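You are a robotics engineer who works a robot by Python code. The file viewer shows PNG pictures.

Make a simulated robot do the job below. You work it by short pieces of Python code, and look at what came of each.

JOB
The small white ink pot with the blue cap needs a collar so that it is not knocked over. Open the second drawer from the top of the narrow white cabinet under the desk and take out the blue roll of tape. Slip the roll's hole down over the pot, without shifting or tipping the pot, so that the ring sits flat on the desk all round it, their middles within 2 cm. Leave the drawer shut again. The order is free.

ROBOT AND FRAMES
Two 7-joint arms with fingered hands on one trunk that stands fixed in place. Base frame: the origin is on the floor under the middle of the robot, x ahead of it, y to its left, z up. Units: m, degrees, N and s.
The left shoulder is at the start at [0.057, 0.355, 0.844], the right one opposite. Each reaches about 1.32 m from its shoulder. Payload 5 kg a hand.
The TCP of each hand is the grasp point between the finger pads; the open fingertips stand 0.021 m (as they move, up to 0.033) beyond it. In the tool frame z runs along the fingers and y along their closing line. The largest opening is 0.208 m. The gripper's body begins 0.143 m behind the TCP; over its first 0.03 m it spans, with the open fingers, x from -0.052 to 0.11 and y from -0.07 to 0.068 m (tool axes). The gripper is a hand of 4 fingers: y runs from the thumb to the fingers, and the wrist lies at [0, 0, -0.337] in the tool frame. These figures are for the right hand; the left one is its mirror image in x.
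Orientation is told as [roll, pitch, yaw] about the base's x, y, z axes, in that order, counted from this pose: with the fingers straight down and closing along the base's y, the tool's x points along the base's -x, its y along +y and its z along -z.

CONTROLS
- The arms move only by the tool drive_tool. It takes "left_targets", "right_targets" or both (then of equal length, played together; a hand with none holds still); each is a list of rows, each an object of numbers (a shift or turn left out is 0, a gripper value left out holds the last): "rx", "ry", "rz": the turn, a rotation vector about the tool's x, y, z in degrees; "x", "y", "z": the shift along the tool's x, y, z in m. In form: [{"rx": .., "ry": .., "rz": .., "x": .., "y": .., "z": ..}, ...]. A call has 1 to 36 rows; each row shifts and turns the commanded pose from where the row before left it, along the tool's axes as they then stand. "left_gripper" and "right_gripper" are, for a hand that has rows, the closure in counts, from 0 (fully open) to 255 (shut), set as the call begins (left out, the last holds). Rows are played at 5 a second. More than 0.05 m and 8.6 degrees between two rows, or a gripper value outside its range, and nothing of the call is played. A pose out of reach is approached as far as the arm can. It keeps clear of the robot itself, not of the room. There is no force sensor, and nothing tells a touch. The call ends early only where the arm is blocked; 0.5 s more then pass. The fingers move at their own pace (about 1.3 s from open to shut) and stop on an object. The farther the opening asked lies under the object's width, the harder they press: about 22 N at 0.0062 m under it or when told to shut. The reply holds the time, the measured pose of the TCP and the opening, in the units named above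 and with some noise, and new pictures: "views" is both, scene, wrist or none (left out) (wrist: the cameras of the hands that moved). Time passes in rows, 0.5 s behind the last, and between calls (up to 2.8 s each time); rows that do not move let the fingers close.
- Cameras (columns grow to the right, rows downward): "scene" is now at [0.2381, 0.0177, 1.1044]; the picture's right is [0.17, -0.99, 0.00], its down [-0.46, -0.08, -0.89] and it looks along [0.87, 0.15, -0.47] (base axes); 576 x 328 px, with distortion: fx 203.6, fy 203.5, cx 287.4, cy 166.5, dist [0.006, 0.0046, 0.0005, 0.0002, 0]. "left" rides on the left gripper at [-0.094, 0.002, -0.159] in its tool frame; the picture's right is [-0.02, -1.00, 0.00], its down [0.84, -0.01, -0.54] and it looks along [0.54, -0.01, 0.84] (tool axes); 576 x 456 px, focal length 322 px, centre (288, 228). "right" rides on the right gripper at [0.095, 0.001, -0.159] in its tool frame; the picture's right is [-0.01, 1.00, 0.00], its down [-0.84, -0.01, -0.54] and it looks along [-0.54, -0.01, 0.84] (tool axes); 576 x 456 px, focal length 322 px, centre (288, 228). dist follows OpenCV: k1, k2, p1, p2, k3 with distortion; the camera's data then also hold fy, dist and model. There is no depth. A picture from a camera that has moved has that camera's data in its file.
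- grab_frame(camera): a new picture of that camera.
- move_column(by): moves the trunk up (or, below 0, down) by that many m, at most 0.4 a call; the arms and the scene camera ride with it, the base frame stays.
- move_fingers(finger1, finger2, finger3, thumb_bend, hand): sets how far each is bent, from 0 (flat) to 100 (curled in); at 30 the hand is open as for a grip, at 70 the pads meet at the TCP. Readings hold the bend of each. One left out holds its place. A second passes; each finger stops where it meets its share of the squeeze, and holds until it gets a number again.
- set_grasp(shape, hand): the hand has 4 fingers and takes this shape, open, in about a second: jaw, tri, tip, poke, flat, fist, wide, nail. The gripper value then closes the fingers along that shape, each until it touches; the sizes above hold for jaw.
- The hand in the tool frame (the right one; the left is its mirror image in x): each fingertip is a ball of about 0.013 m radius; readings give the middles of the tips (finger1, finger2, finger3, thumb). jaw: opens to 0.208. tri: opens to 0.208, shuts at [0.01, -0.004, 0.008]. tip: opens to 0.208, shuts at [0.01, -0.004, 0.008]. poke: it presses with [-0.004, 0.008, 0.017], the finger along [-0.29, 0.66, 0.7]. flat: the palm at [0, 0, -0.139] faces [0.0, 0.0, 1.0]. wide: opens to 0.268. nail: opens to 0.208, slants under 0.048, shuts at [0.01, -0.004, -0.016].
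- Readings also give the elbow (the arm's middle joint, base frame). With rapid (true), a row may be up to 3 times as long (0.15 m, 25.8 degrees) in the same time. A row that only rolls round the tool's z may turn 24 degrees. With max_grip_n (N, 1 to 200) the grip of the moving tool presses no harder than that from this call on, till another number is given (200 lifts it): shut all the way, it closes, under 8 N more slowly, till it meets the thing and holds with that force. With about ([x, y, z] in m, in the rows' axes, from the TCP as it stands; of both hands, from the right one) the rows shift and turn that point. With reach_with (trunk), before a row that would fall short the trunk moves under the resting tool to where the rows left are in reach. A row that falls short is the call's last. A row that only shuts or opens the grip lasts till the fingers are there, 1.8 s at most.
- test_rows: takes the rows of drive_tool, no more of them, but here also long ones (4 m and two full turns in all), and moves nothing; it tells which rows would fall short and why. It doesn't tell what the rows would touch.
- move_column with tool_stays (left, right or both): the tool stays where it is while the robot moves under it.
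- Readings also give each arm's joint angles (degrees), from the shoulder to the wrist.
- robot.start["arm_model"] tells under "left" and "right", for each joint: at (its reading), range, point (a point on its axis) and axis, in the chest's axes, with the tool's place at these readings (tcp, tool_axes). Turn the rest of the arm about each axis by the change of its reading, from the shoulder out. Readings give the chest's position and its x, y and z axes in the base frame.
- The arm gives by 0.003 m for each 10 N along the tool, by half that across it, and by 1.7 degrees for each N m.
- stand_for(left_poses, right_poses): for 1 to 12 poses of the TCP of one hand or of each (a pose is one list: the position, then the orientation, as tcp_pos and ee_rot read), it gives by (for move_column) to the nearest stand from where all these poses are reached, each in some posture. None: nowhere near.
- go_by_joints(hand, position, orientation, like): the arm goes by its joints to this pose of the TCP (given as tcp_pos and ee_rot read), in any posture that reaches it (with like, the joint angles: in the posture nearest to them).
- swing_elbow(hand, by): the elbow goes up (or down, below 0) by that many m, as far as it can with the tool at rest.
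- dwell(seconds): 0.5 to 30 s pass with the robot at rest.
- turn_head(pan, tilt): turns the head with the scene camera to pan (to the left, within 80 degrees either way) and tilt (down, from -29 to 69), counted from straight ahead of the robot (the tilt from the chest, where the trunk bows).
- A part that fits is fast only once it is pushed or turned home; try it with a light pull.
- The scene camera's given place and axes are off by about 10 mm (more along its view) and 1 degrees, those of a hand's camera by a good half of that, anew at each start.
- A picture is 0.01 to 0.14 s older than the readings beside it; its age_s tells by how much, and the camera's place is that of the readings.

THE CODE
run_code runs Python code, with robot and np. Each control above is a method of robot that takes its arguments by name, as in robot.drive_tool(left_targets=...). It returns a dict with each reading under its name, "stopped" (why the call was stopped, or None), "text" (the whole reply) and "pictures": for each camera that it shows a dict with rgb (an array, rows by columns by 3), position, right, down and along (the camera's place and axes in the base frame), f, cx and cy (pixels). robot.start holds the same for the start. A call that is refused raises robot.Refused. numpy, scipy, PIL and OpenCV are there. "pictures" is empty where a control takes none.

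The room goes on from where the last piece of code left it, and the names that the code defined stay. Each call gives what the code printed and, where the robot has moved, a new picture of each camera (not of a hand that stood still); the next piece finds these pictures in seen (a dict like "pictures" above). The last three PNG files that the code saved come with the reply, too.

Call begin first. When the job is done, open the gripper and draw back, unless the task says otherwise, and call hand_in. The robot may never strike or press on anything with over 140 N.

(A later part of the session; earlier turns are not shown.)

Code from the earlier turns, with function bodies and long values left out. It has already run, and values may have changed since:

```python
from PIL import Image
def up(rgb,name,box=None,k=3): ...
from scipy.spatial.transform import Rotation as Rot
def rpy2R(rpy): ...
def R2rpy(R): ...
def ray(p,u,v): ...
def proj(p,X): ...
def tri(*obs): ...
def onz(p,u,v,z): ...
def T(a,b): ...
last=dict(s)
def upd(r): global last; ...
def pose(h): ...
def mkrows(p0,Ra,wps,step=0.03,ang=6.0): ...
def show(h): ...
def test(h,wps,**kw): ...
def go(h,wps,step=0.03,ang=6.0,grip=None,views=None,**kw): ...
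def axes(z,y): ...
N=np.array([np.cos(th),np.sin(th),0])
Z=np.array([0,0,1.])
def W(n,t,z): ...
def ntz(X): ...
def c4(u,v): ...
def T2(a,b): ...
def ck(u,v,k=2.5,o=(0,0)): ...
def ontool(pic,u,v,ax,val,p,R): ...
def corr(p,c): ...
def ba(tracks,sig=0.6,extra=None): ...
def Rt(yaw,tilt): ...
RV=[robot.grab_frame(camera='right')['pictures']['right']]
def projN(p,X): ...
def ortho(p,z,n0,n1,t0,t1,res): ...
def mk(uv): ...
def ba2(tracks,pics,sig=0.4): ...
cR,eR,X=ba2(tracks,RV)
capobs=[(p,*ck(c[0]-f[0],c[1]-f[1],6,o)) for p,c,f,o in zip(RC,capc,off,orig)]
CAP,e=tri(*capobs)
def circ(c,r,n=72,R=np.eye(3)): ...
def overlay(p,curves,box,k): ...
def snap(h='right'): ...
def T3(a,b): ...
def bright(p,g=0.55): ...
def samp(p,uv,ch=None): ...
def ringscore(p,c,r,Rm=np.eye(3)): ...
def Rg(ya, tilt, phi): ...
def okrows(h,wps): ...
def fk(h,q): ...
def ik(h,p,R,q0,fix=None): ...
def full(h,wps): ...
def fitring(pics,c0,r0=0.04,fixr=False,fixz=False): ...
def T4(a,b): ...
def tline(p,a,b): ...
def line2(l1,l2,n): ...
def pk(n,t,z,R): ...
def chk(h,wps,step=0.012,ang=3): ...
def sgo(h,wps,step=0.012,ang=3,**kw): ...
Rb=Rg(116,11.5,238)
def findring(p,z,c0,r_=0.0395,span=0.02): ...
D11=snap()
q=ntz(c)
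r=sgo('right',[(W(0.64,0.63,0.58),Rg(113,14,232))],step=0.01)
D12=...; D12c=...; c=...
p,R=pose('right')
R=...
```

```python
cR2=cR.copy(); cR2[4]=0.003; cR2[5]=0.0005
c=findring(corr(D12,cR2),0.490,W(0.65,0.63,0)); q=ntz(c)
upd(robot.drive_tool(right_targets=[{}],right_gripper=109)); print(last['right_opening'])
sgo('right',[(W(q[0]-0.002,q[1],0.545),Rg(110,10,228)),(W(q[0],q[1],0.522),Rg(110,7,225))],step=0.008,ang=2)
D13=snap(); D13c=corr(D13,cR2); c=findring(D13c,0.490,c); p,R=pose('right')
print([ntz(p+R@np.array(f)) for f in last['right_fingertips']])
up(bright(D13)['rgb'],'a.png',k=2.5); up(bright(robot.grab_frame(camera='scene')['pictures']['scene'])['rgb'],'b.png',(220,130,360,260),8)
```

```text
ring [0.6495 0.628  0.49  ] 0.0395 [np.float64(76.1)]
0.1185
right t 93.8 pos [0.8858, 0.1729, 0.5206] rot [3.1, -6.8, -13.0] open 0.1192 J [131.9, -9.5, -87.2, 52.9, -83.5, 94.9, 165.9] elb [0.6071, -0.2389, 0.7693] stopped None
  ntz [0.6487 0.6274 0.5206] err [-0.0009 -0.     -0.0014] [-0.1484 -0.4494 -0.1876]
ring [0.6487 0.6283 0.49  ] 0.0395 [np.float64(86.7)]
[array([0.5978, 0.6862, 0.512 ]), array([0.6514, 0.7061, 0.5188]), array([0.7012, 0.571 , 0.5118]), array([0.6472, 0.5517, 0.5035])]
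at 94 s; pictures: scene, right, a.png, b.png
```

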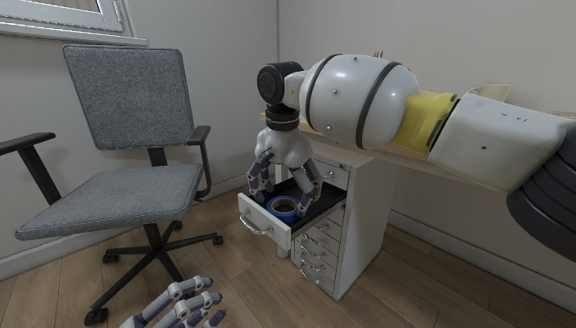

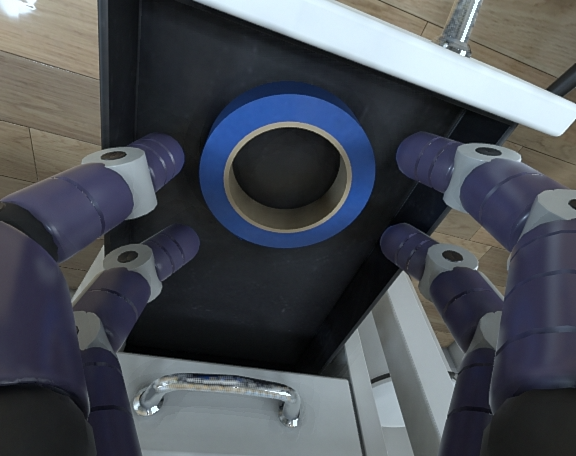

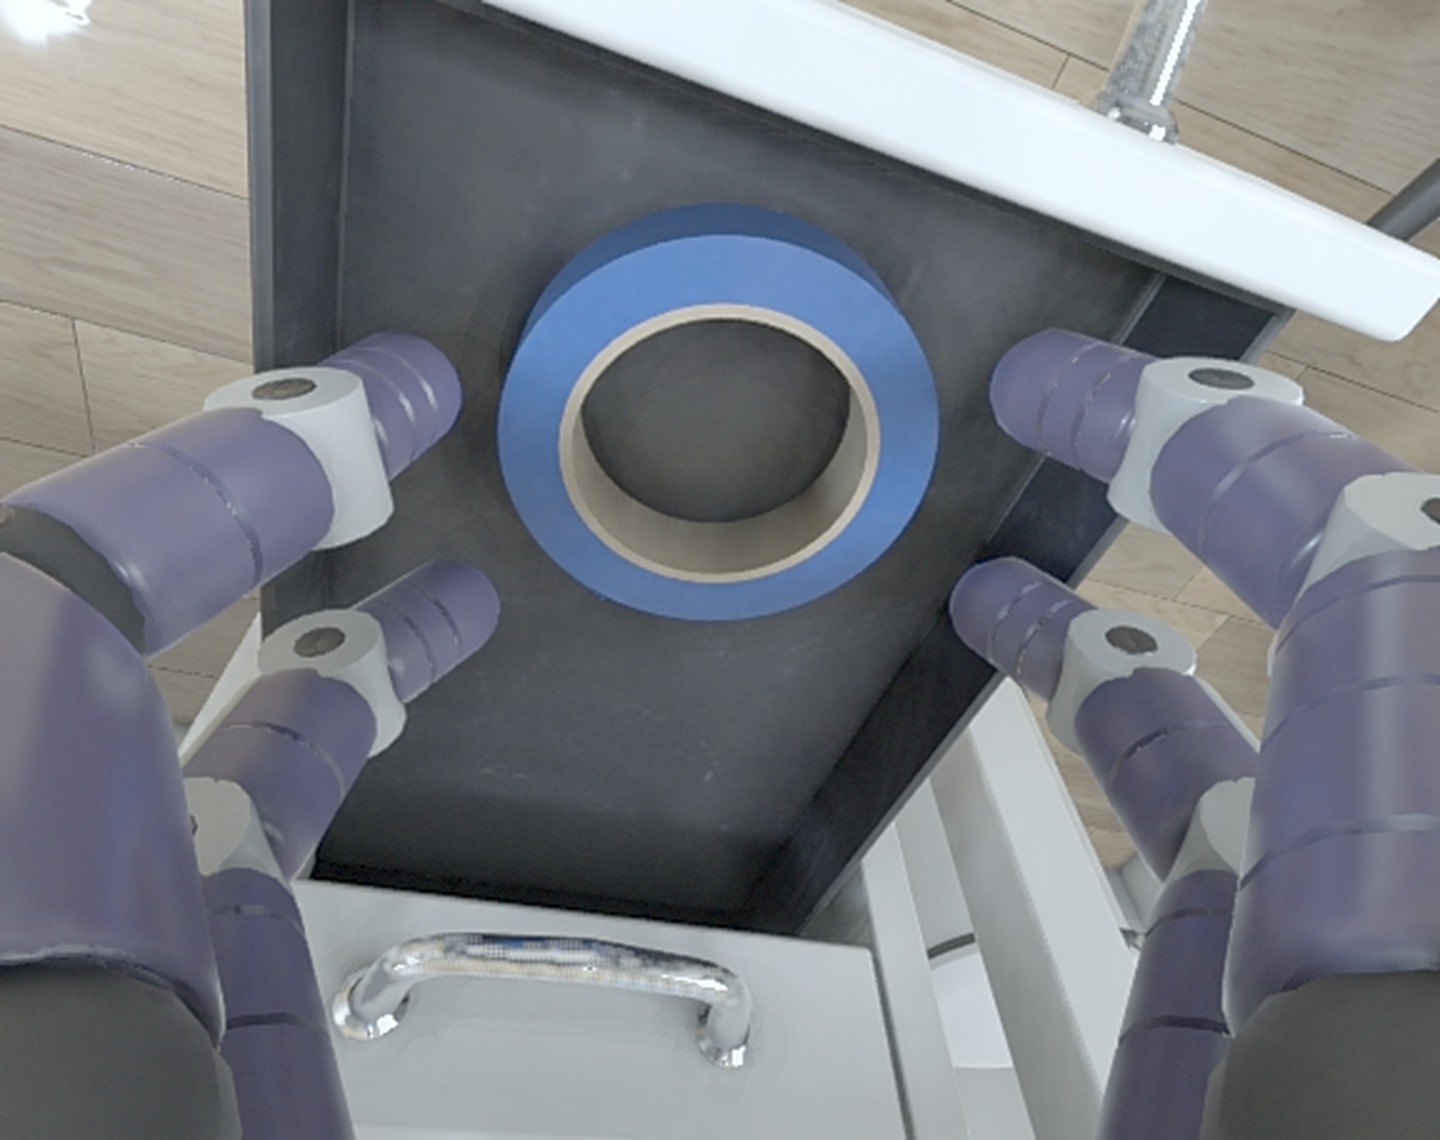

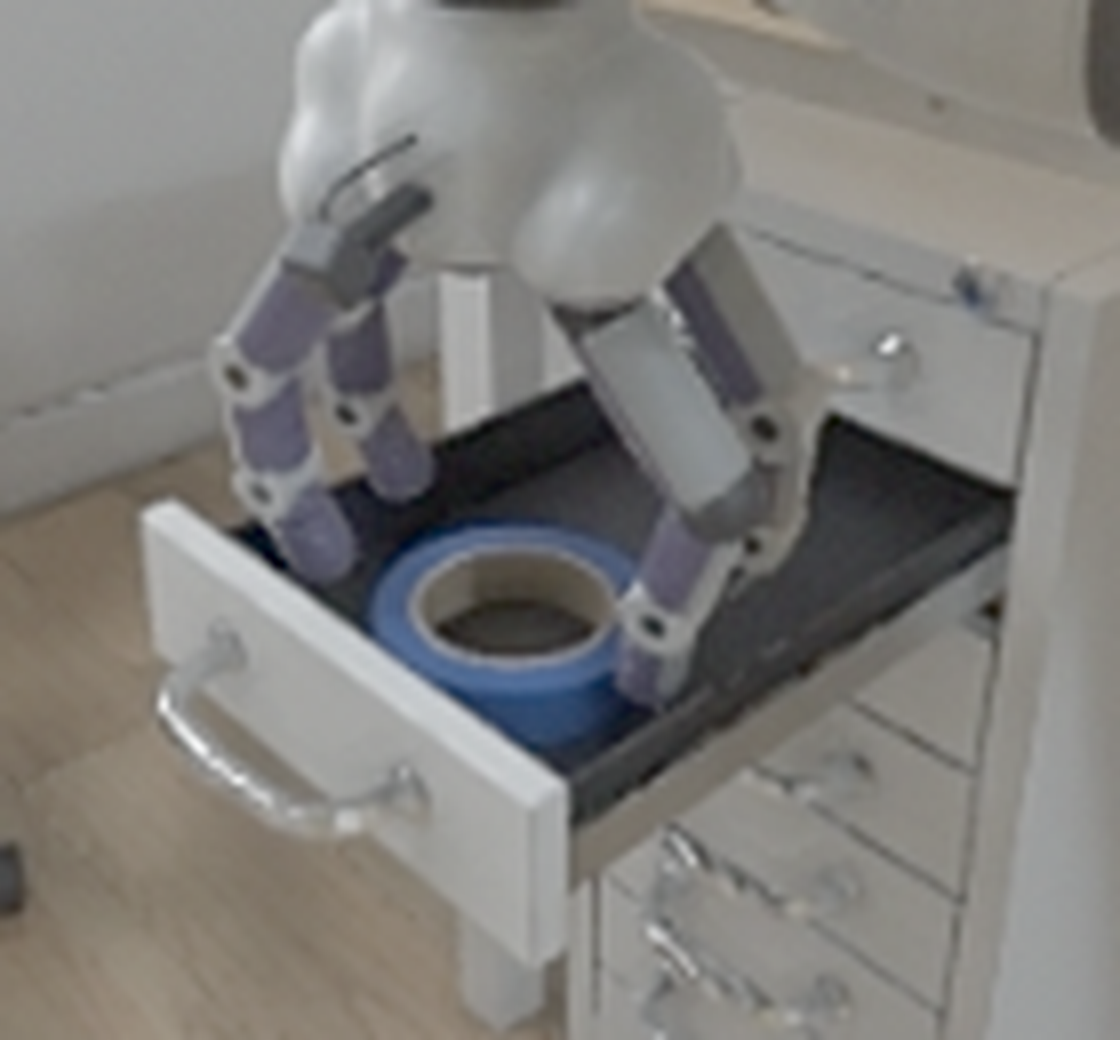

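```python
c,r_=fitring([corr(p,cR2) for p in (D11,D12,D13)],c)
cs=[circ(c,r_-0.0015),circ(c,0.056),circ(c-[0,0,0.024],r_-0.0015),circ(c-[0,0,0.028],r_-0.0015),circ(c-[0,0,0.025],0.056)]
Image.fromarray(overlay(bright(D13c),cs,(180,70,400,260),5)).save('b.png')
Rgr=Rg(110,3.5,222); q=ntz(c)
sgo('right',[(W(0.649,0.628,0.505),Rg(110,5,223)),(W(0.649,0.628,0.4915),Rgr)],step=0.005,ang=1)
D14=snap(); p,R=pose('right'); print([ntz(p+R@np.array(f)) for f in last['right_fingertips']])
c=findring(corr(D14,cR2),c[2],c)
up(bright(D14)['rgb'],'a.png',k=2.5)
```

```text
ring [0.648  0.6273 0.4923] 0.0389 [np.float64(58.5), np.float64(76.1), np.float64(86.8)]
right t 96.1 pos [0.887, 0.1713, 0.4939] rot [2.0, -3.4, -13.2] open 0.1183 J [129.9, -10.9, -87.5, 49.1, -82.4, 96.0, 163.9] elb [0.6052, -0.2216, 0.7502] stopped None
  ntz [0.6506 0.6268 0.4939] err [ 0.0007 -0.0019  0.0024] [-0.678  -0.1598  0.158 ]
[array([0.5997, 0.6854, 0.4856]), array([0.6545, 0.7029, 0.4893]), array([0.7023, 0.5694, 0.4846]), array([0.6479, 0.5503, 0.4799])]
ring [0.6475 0.6263 0.4923] 0.0395 [np.float64(91.4)]
at 97 s; pictures: scene, right, b.png, a.png
```

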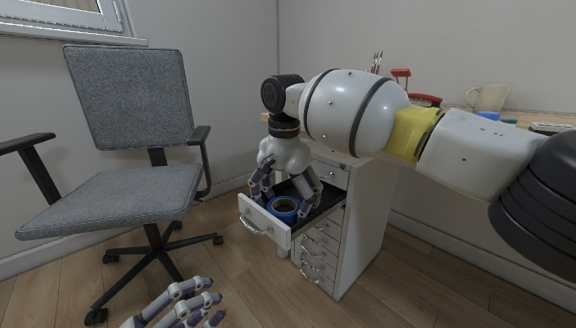

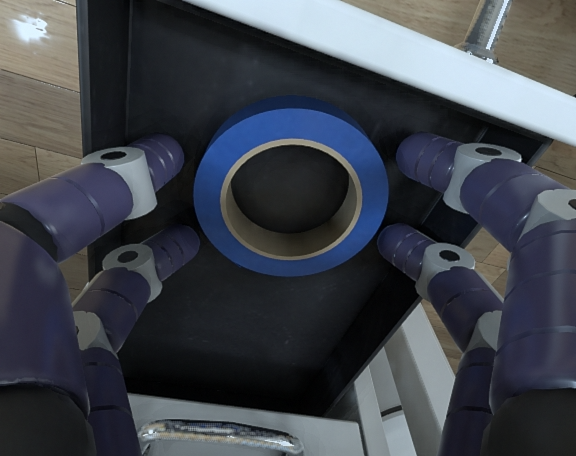

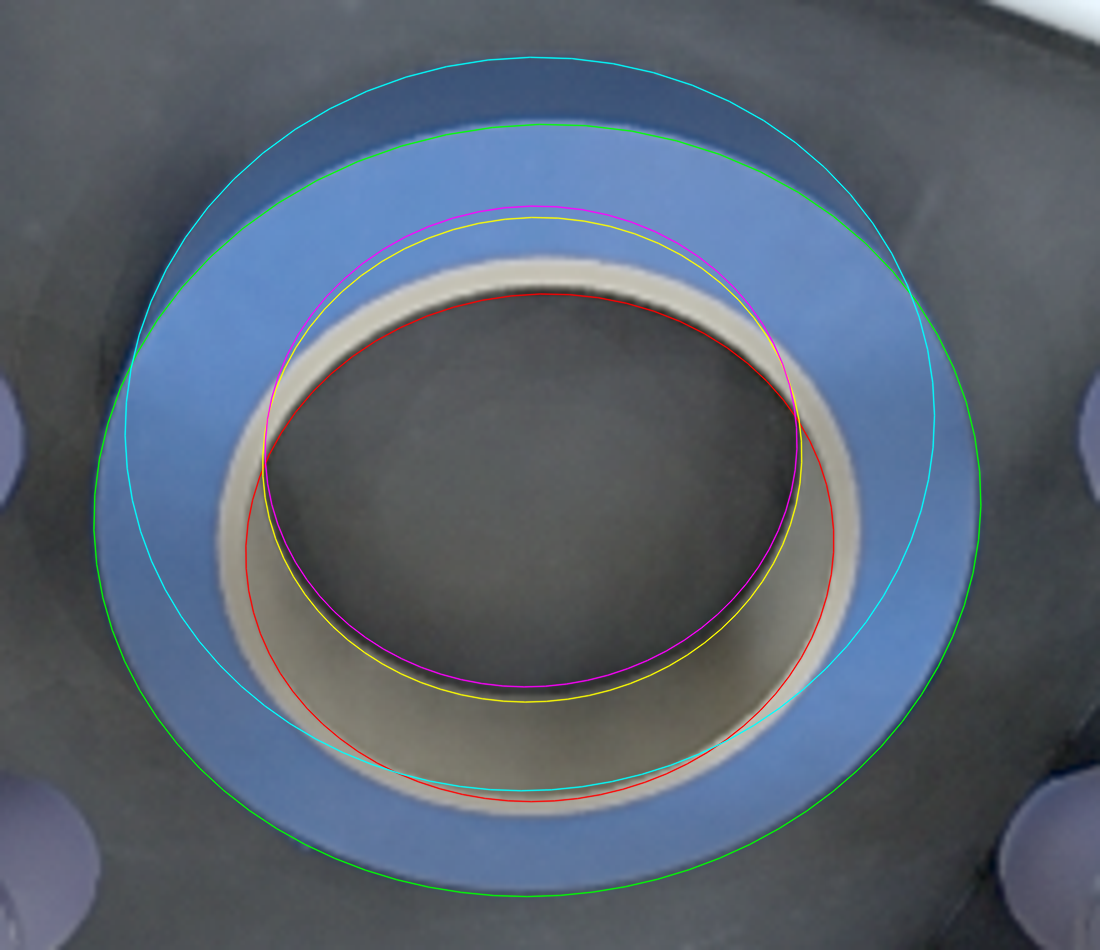

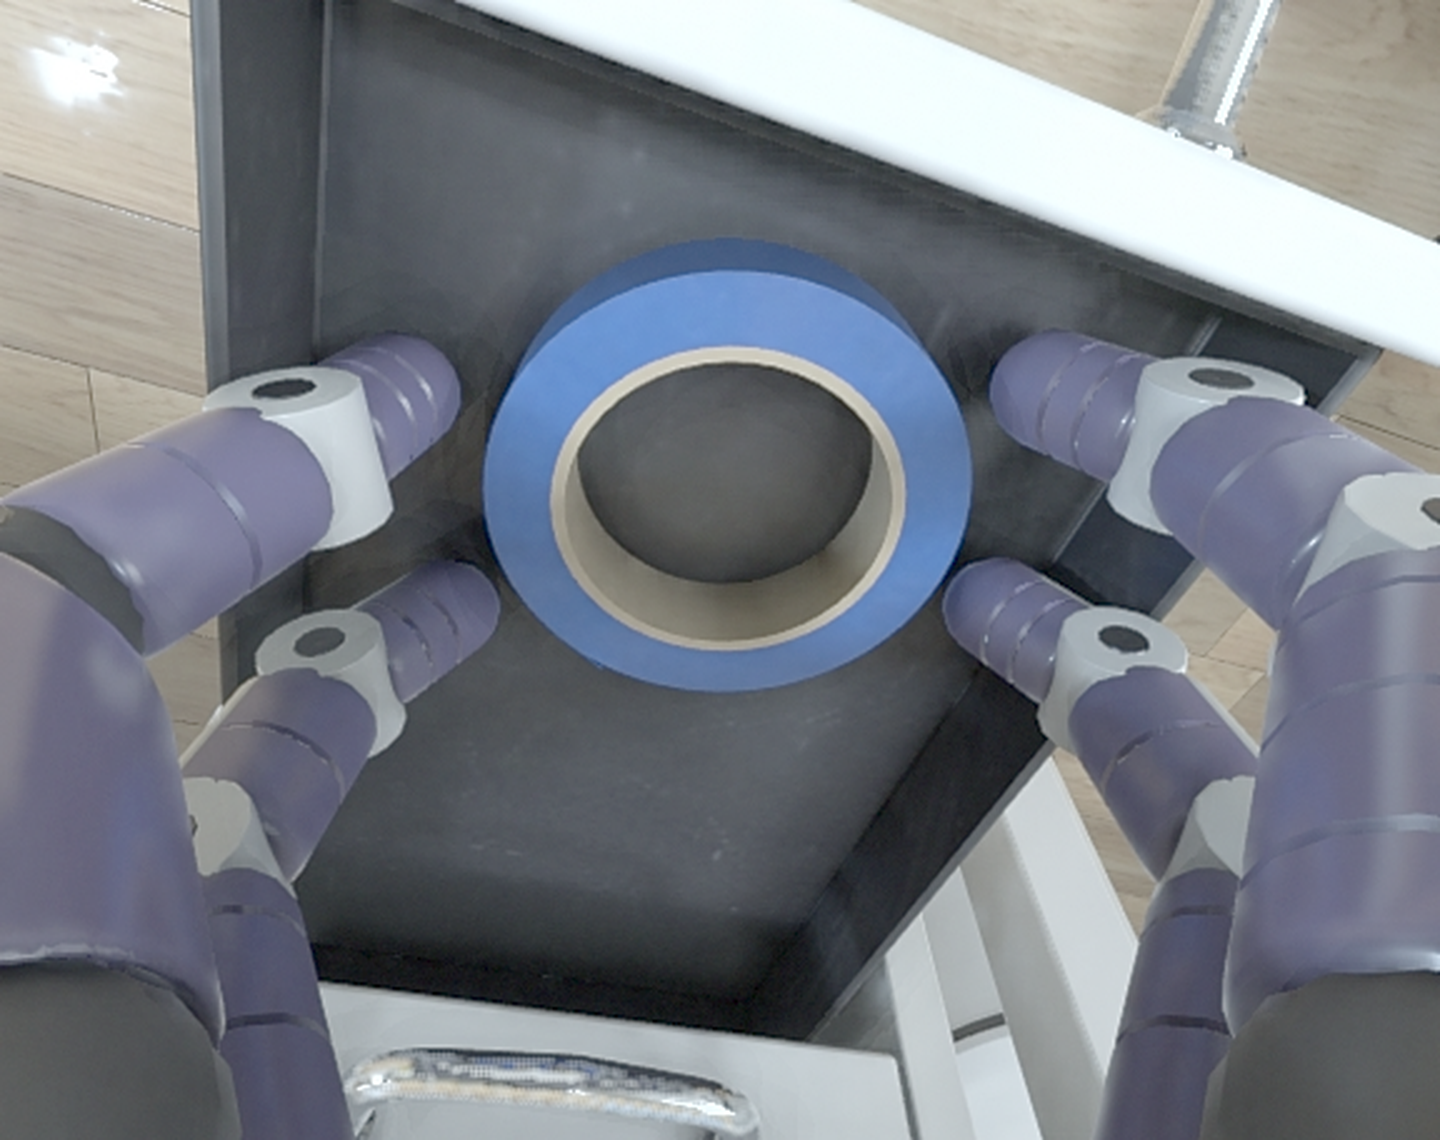

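```python
p,R=pose('right'); d=R.T@(-0.002*N)
upd(robot.drive_tool(right_targets=[dict(x=float(d[0]),y=float(d[1]),z=float(d[2]))]))
upd(robot.drive_tool(right_targets=[{},{},{},{}],right_gripper=255,max_grip_n=20)); show('right'); print(last['right_fingertips'])
D15=snap(); p,R=pose('right'); pG,RG=p.copy(),R.copy()
c=findring(corr(D15,cR2),0.491,c)
r=sgo('right',[(p+[0,0,0.015],Rg(110,5.5,223))],step=0.004,ang=1); print(last['right_fingertips'])
D16=snap()
up(np.hstack([bright(D15)['rgb'],bright(D16)['rgb']]),'a.png',k=1.5); up(bright(robot.grab_frame(camera='scene')['pictures']['scene'])['rgb'],'b.png',(220,130,360,260),8)
```

```text
right t 98.6 pos [0.8846, 0.1737, 0.4931] rot [1.1, -3.1, -13.0] open 0.0938 J [130.0, -11.8, -87.6, 47.7, -82.2, 96.8, 163.2] elb [0.6041, -0.2131, 0.7534] stopped None
[[0.0285, 0.0611, 0.0077], [-0.0288, 0.0588, 0.009], [-0.0288, -0.0608, 0.0078], [0.0301, -0.0603, 0.0086]]
ring [0.6477 0.6272 0.491 ] 0.0395 [np.float64(79.5)]
right t 100.2 pos [0.8846, 0.1756, 0.5066] rot [2.4, -4.9, -13.2] open 0.0888 J [130.9, -10.4, -87.3, 50.9, -82.9, 95.5, 165.0] elb [0.6087, -0.2263, 0.761] stopped None
  ntz [0.6462 0.6291 0.5066] err [-0.0002  0.002  -0.0011] [-0.2363  0.1573  0.1107]
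[[0.0291, 0.0573, 0.0082], [-0.0285, 0.0564, 0.0077], [-0.0294, -0.0577, 0.0083], [0.0303, -0.057, 0.0085]]
at 101 s; pictures: scene, right, a.png, b.png
```

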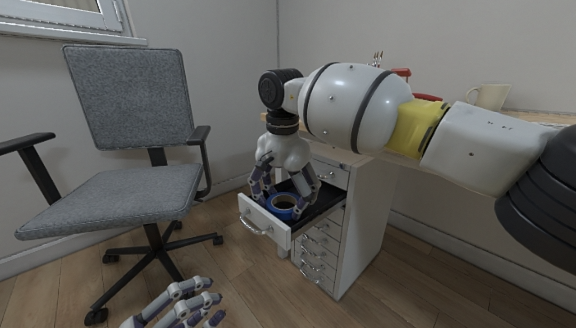

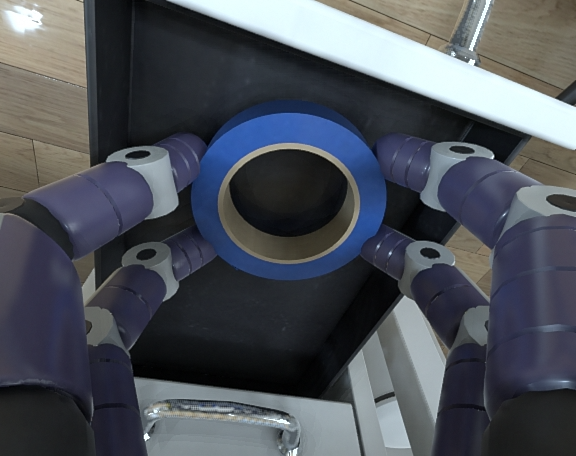

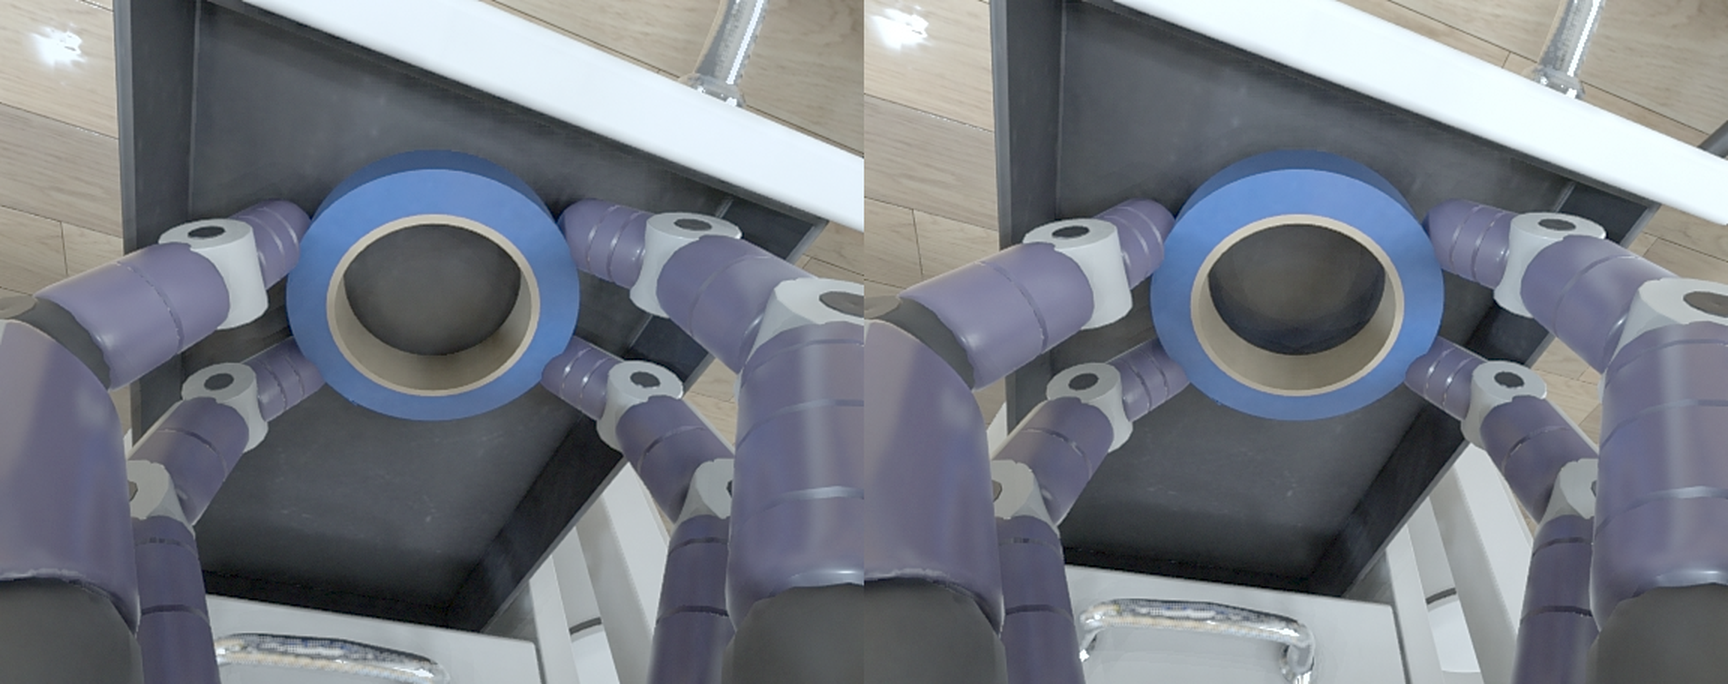

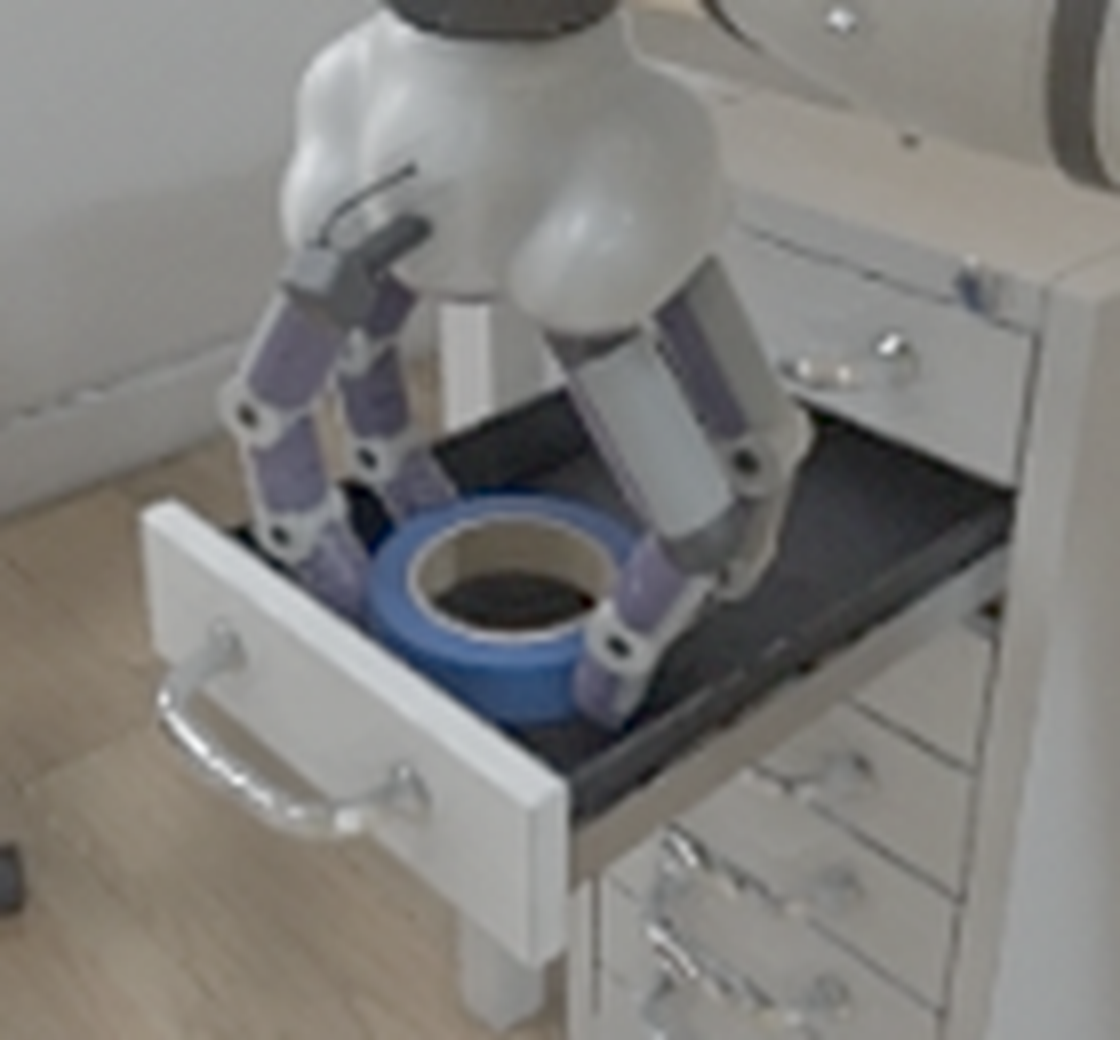

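```python
r=sgo('right',[(W(0.646,0.629,0.535),Rg(111,9,228)),(W(0.642,0.625,0.575),Rg(113,13,232))],step=0.008,ang=2)
if r:
    D17=snap(); print(last['right_opening'], np.abs(D17['rgb'][110:150,250:330].astype(float)-D16['rgb'][110:150,250:330]).mean())
    r=sgo('right',[(W(0.60,0.56,0.62),Rg(122,11,232)),(W(0.56,0.44,0.68),Rg(132,7,232))],step=0.015,ang=2)
```

```text
right t 103.3 pos [0.8802, 0.1718, 0.576] rot [6.2, -11.7, -10.9] open 0.0889 J [134.5, -6.2, -85.7, 59.5, -84.8, 92.7, 166.9] elb [0.6037, -0.2643, 0.8017] stopped None
  ntz [0.6446 0.6235 0.576 ] err [ 0.0014 -0.0027  0.001 ] [ 0.2393 -0.3795  0.2193]
0.0889 30.549375
right t 107.5 pos [0.708, 0.0638, 0.6812] rot [1.6, -7.5, 9.3] open 0.0888 J [144.9, 8.9, -83.3, 85.2, -67.8, 98.7, 160.8] elb [0.5678, -0.3975, 0.8961] stopped None
  ntz [0.559  0.4391 0.6812] err [-0.0013 -0.0002  0.0012] [-0.4254 -0.5976 -0.3855]
at 107 s; pictures: scene, right
```

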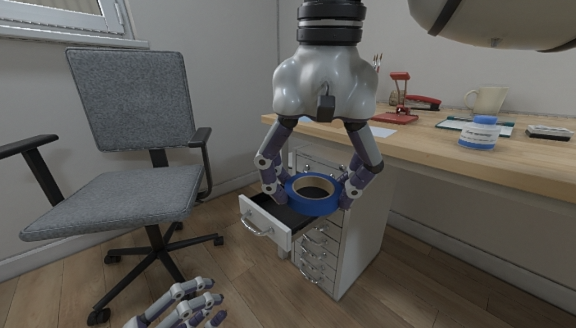

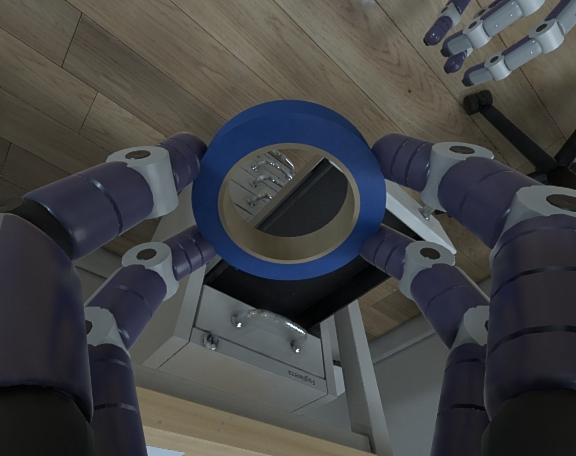

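```python
r=upd(robot.move_column(by=0.2,tool_stays='right')); print(r['stopped'],last['trunk travel left (down, up)']); show('right'); show('left')
r=upd(robot.move_column(by=0.2)); print(r['stopped'],last['trunk travel left (down, up)'],last['chest position']); show('right'); show('left')
r=upd(robot.turn_head(pan=-12,tilt=40))
```

```text
None [-0.225, 0.396]
right t 111.1 pos [0.7078, 0.0639, 0.6809] rot [1.5, -7.1, 9.3] open 0.0885 J [119.9, 9.5, -97.1, 88.7, -74.9, 83.3, 158.5] elb [0.534, -0.4011, 1.025] stopped None
left t 111.1 pos [0.6607, 0.3195, 0.4985] rot [90.4, -0.1, -123.2] open 0.0408 J [-12.6, 49.9, -8.3, 128.3, -164.9, 0.1, -154.2] elb [-0.0265, 0.7402, 0.5181] stopped None
None [-0.425, 0.196] [0.0053, 0.0, 1.0435]
right t 114.1 pos [0.7091, 0.0637, 0.8807] rot [1.5, -7.1, 9.3] open 0.0885 J [109.6, 8.6, -95.0, 83.8, -77.4, 85.6, 155.2] elb [0.5101, -0.3944, 1.2048] stopped None
left t 114.1 pos [0.6611, 0.3195, 0.6993] rot [90.4, -0.1, -123.1] open 0.0408 J [-14.2, 50.4, -11.9, 125.3, -164.9, 0.8, -152.6] elb [-0.0286, 0.7397, 0.7164] stopped None
at 115 s; pictures: scene, right, left
```

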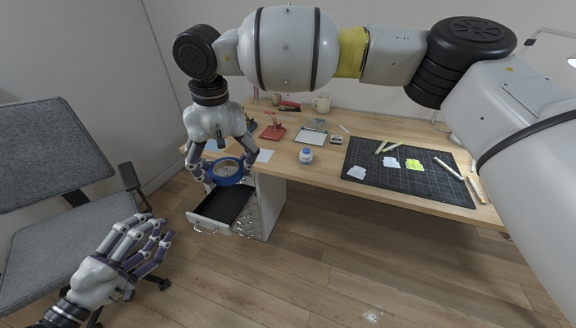

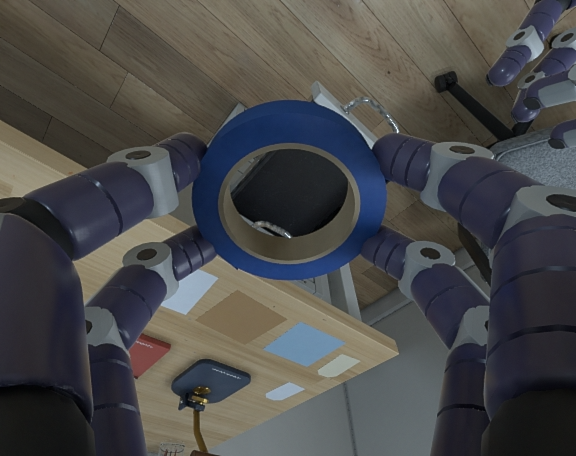

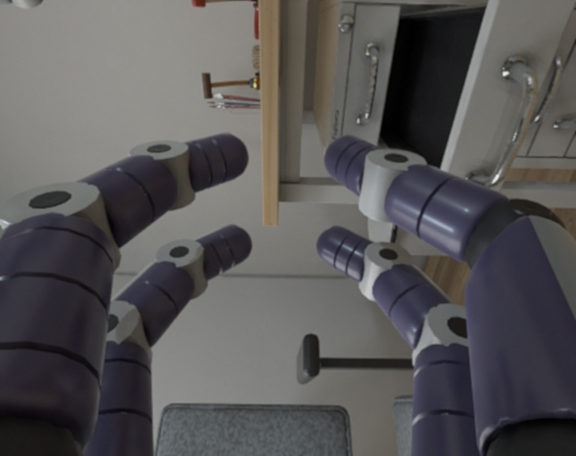

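```python
ct=RG.T@(c-pG); print('roll top centre in tool',ct,'normal',RG.T@Z)
Rp=Rot.from_euler('z',18,degrees=True).as_matrix()@RG; print(R2rpy(Rp))
def over(xy,ztop,R=None):
    R=Rp if R is None else R
    return (np.array([xy[0],xy[1],ztop])-R@ct,R)
print(chk('right',[over((0.74,-0.22),0.87),over(CAP,0.86),over(CAP,0.767)]))
r=sgo('right',[over((0.74,-0.22),0.87)],step=0.02); E1=snap()
r=sgo('right',[over((0.80,-0.255),0.865)],step=0.012); E2=snap()
up(np.hstack([bright(E1,0.8)['rgb'],bright(E2,0.8)['rgb']]),'a.png',k=1.5)
```

```text
roll top centre in tool [ 0.     -0.0004  0.0017] normal [-0.0523  0.0174 -0.9985]
[ 1. -3.  5.]
every row is in reach
right t 119.0 pos [0.7386, -0.2196, 0.8732] rot [1.1, -2.7, 4.8] open 0.0884 J [108.7, 34.0, -96.6, 93.2, -76.8, 90.1, 143.8] elb [0.4498, -0.6122, 1.1776] stopped None
  ntz [0.739  0.2181 0.8732] err [-0.0013  0.      0.0015] [-0.0901  0.2963  0.2052]
right t 121.2 pos [0.8014, -0.2547, 0.8661] rot [1.1, -2.8, 5.0] open 0.0884 J [106.8, 32.7, -96.8, 83.3, -78.2, 90.5, 135.2] elb [0.4589, -0.5974, 1.1639] stopped None
  ntz [0.8108 0.2229 0.8661] err [ 0.0015 -0.0001 -0.0006] [-0.1     0.2     0.0037]
at 122 s; pictures: scene, right, a.png
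```

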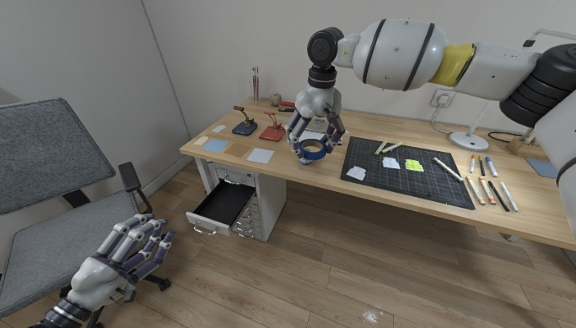

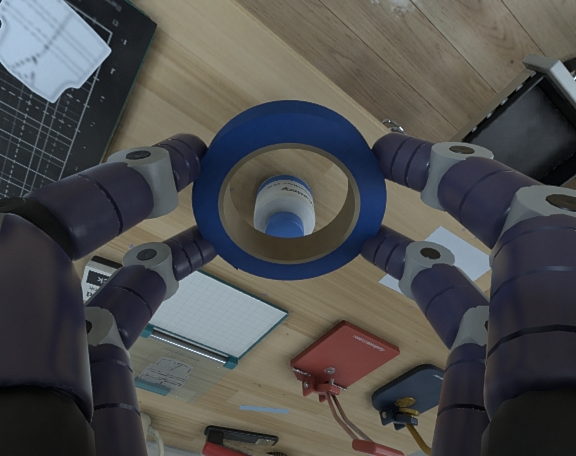

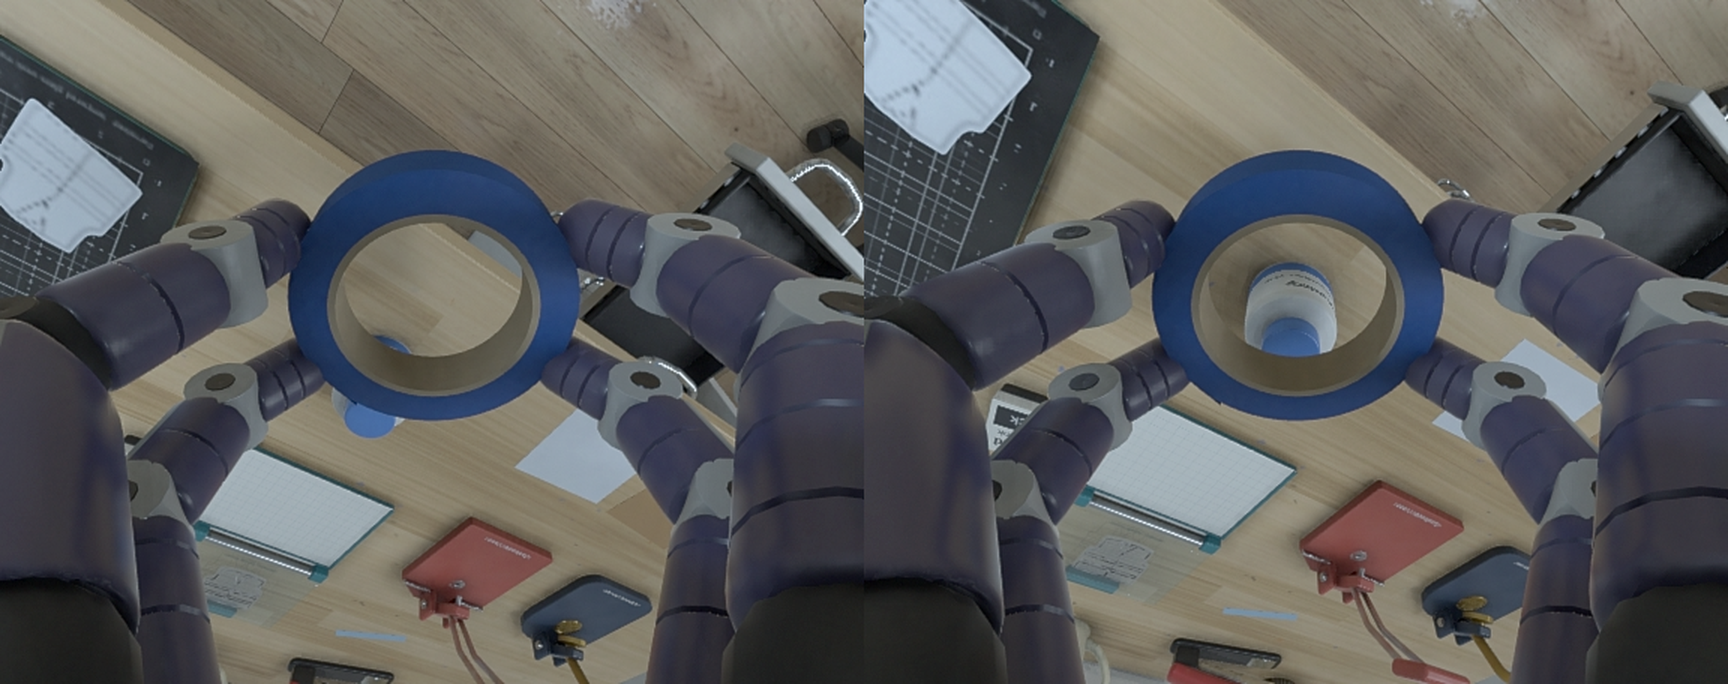

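```python
capobs2=[(corr(p,cR2+e),u,v) for (p,e),(_,u,v) in zip(zip(RV,eR),capobs)]
CAP2,e=tri(*capobs2); print(CAP2,e)
sgo('right',[over((0.83,-0.252),0.85)],step=0.01); E3=snap()
sgo('right',[over(CAP2,0.848)],step=0.01); E4=snap()
def potcurves(C): return [circ(C,0.0165),circ([C[0],C[1],C[2]-0.059],0.0277),circ([C[0],C[1],C[2]-0.025],0.0277)]
def rollcurves(p_,R_): 
    Rr=R_@RG.T; cc=p_+R_@ct
    return [circ(cc,0.0375,R=Rr),circ(cc-Rr@Z*0.025,0.0375,R=Rr)]
p,R=pose('right')
Image.fromarray(np.hstack([overlay(bright(corr(E3,cR2),0.7),potcurves(CAP2),(190,50,390,290),4),overlay(bright(corr(E4,cR2),0.7),potcurves(CAP2)+rollcurves(p,R),(190,50,390,290),4)])).save('a.png')
```

```text
[ 0.867  -0.2505  0.8009] [0.0007, 0.0002, 0.0003, 0.0006, 0.0003]
right t 123.0 pos [0.8272, -0.2513, 0.8528] rot [1.2, -2.7, 5.0] open 0.0884 J [105.5, 30.4, -97.0, 78.4, -78.9, 90.1, 132.5] elb [0.4692, -0.5811, 1.1555] stopped None
  ntz [0.8306 0.2398 0.8528] err [-0.0027  0.0003  0.0011] [-0.2     0.2999  0.0058]
right t 124.8 pos [0.8691, -0.2503, 0.8482] rot [1.2, -2.6, 5.0] open 0.0884 J [104.2, 26.6, -97.0, 69.9, -79.3, 90.3, 127.8] elb [0.4828, -0.5492, 1.1526] stopped None
  ntz [0.8652 0.2634 0.8482] err [ 0.0022 -0.0002 -0.0015] [-0.2     0.3999  0.0077]
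at 125 s; pictures: scene, right, a.png
```

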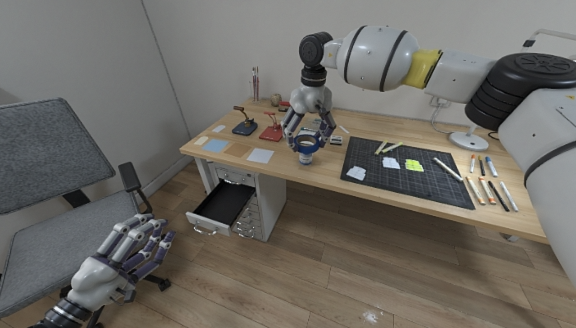

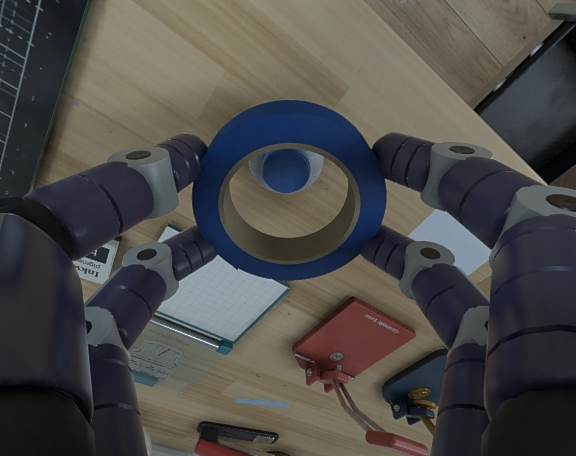

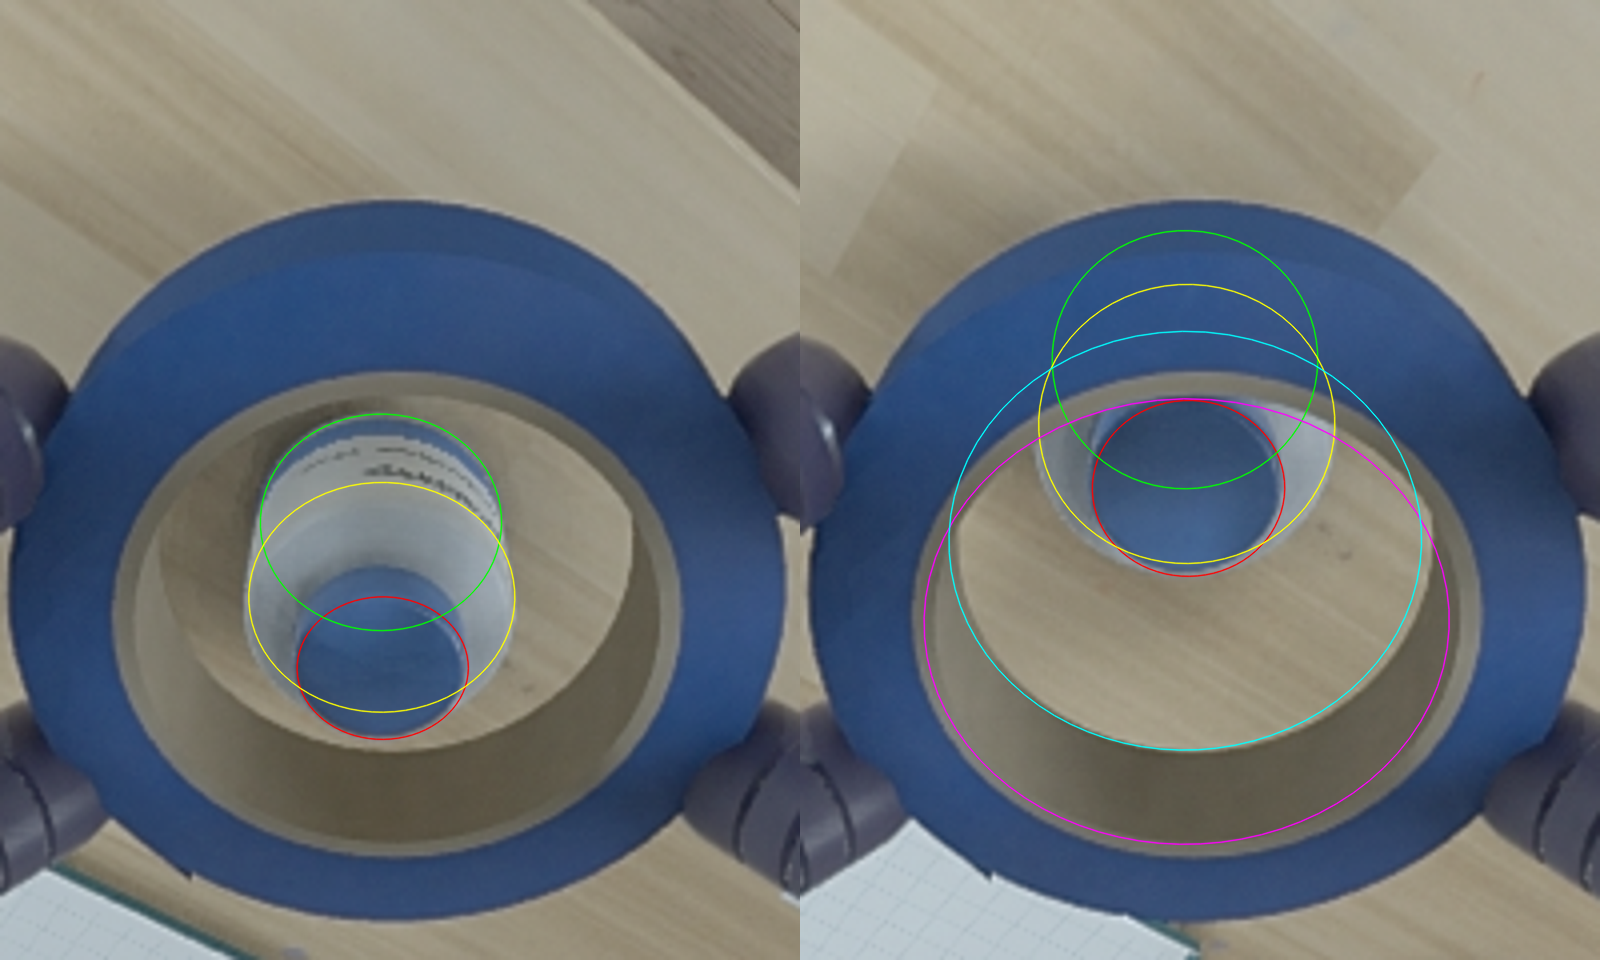

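```python
ct=ct+np.array([0,0.0014,0]); TG=CAP2[:2]+[0,-0.0006]
def rollpos(): p,R=pose('right'); return p+R@ct
sgo('right',[over(TG,0.84),over(TG,0.812)],step=0.005); E5=snap(); show('right'); print('roll top',rollpos(),rollpos()[:2]-TG)
p,R=pose('right')
Image.fromarray(overlay(bright(corr(E5,cR2),0.7),potcurves(CAP2)+rollcurves(p,R),(170,70,410,300),5)).save('a.png')
up(bright(robot.grab_frame(camera='scene')['pictures']['scene'],0.8)['rgb'],'b.png',(260,100,360,190),10)
```

```text
right t 127.4 pos [0.8661, -0.2515, 0.8134] rot [1.1, -2.9, 5.0] open 0.0884 J [102.3, 27.5, -97.6, 72.0, -80.7, 87.9, 128.9] elb [0.4847, -0.5593, 1.138] stopped None
  ntz [0.8633 0.2608 0.8134] err [-0.0009  0.0006 -0.0003] [-0.1     0.1     0.0018]
right t 127.9 pos [0.866, -0.2515, 0.8136] rot [1.1, -2.9, 5.0] open 0.0884 J [102.4, 27.6, -97.6, 72.0, -80.7, 87.9, 128.8] elb [0.4847, -0.5593, 1.138] stopped None
roll top [ 0.866  -0.2505  0.8119] [-0.001   0.0006]
at 128 s; pictures: scene, right, a.png, b.png
```

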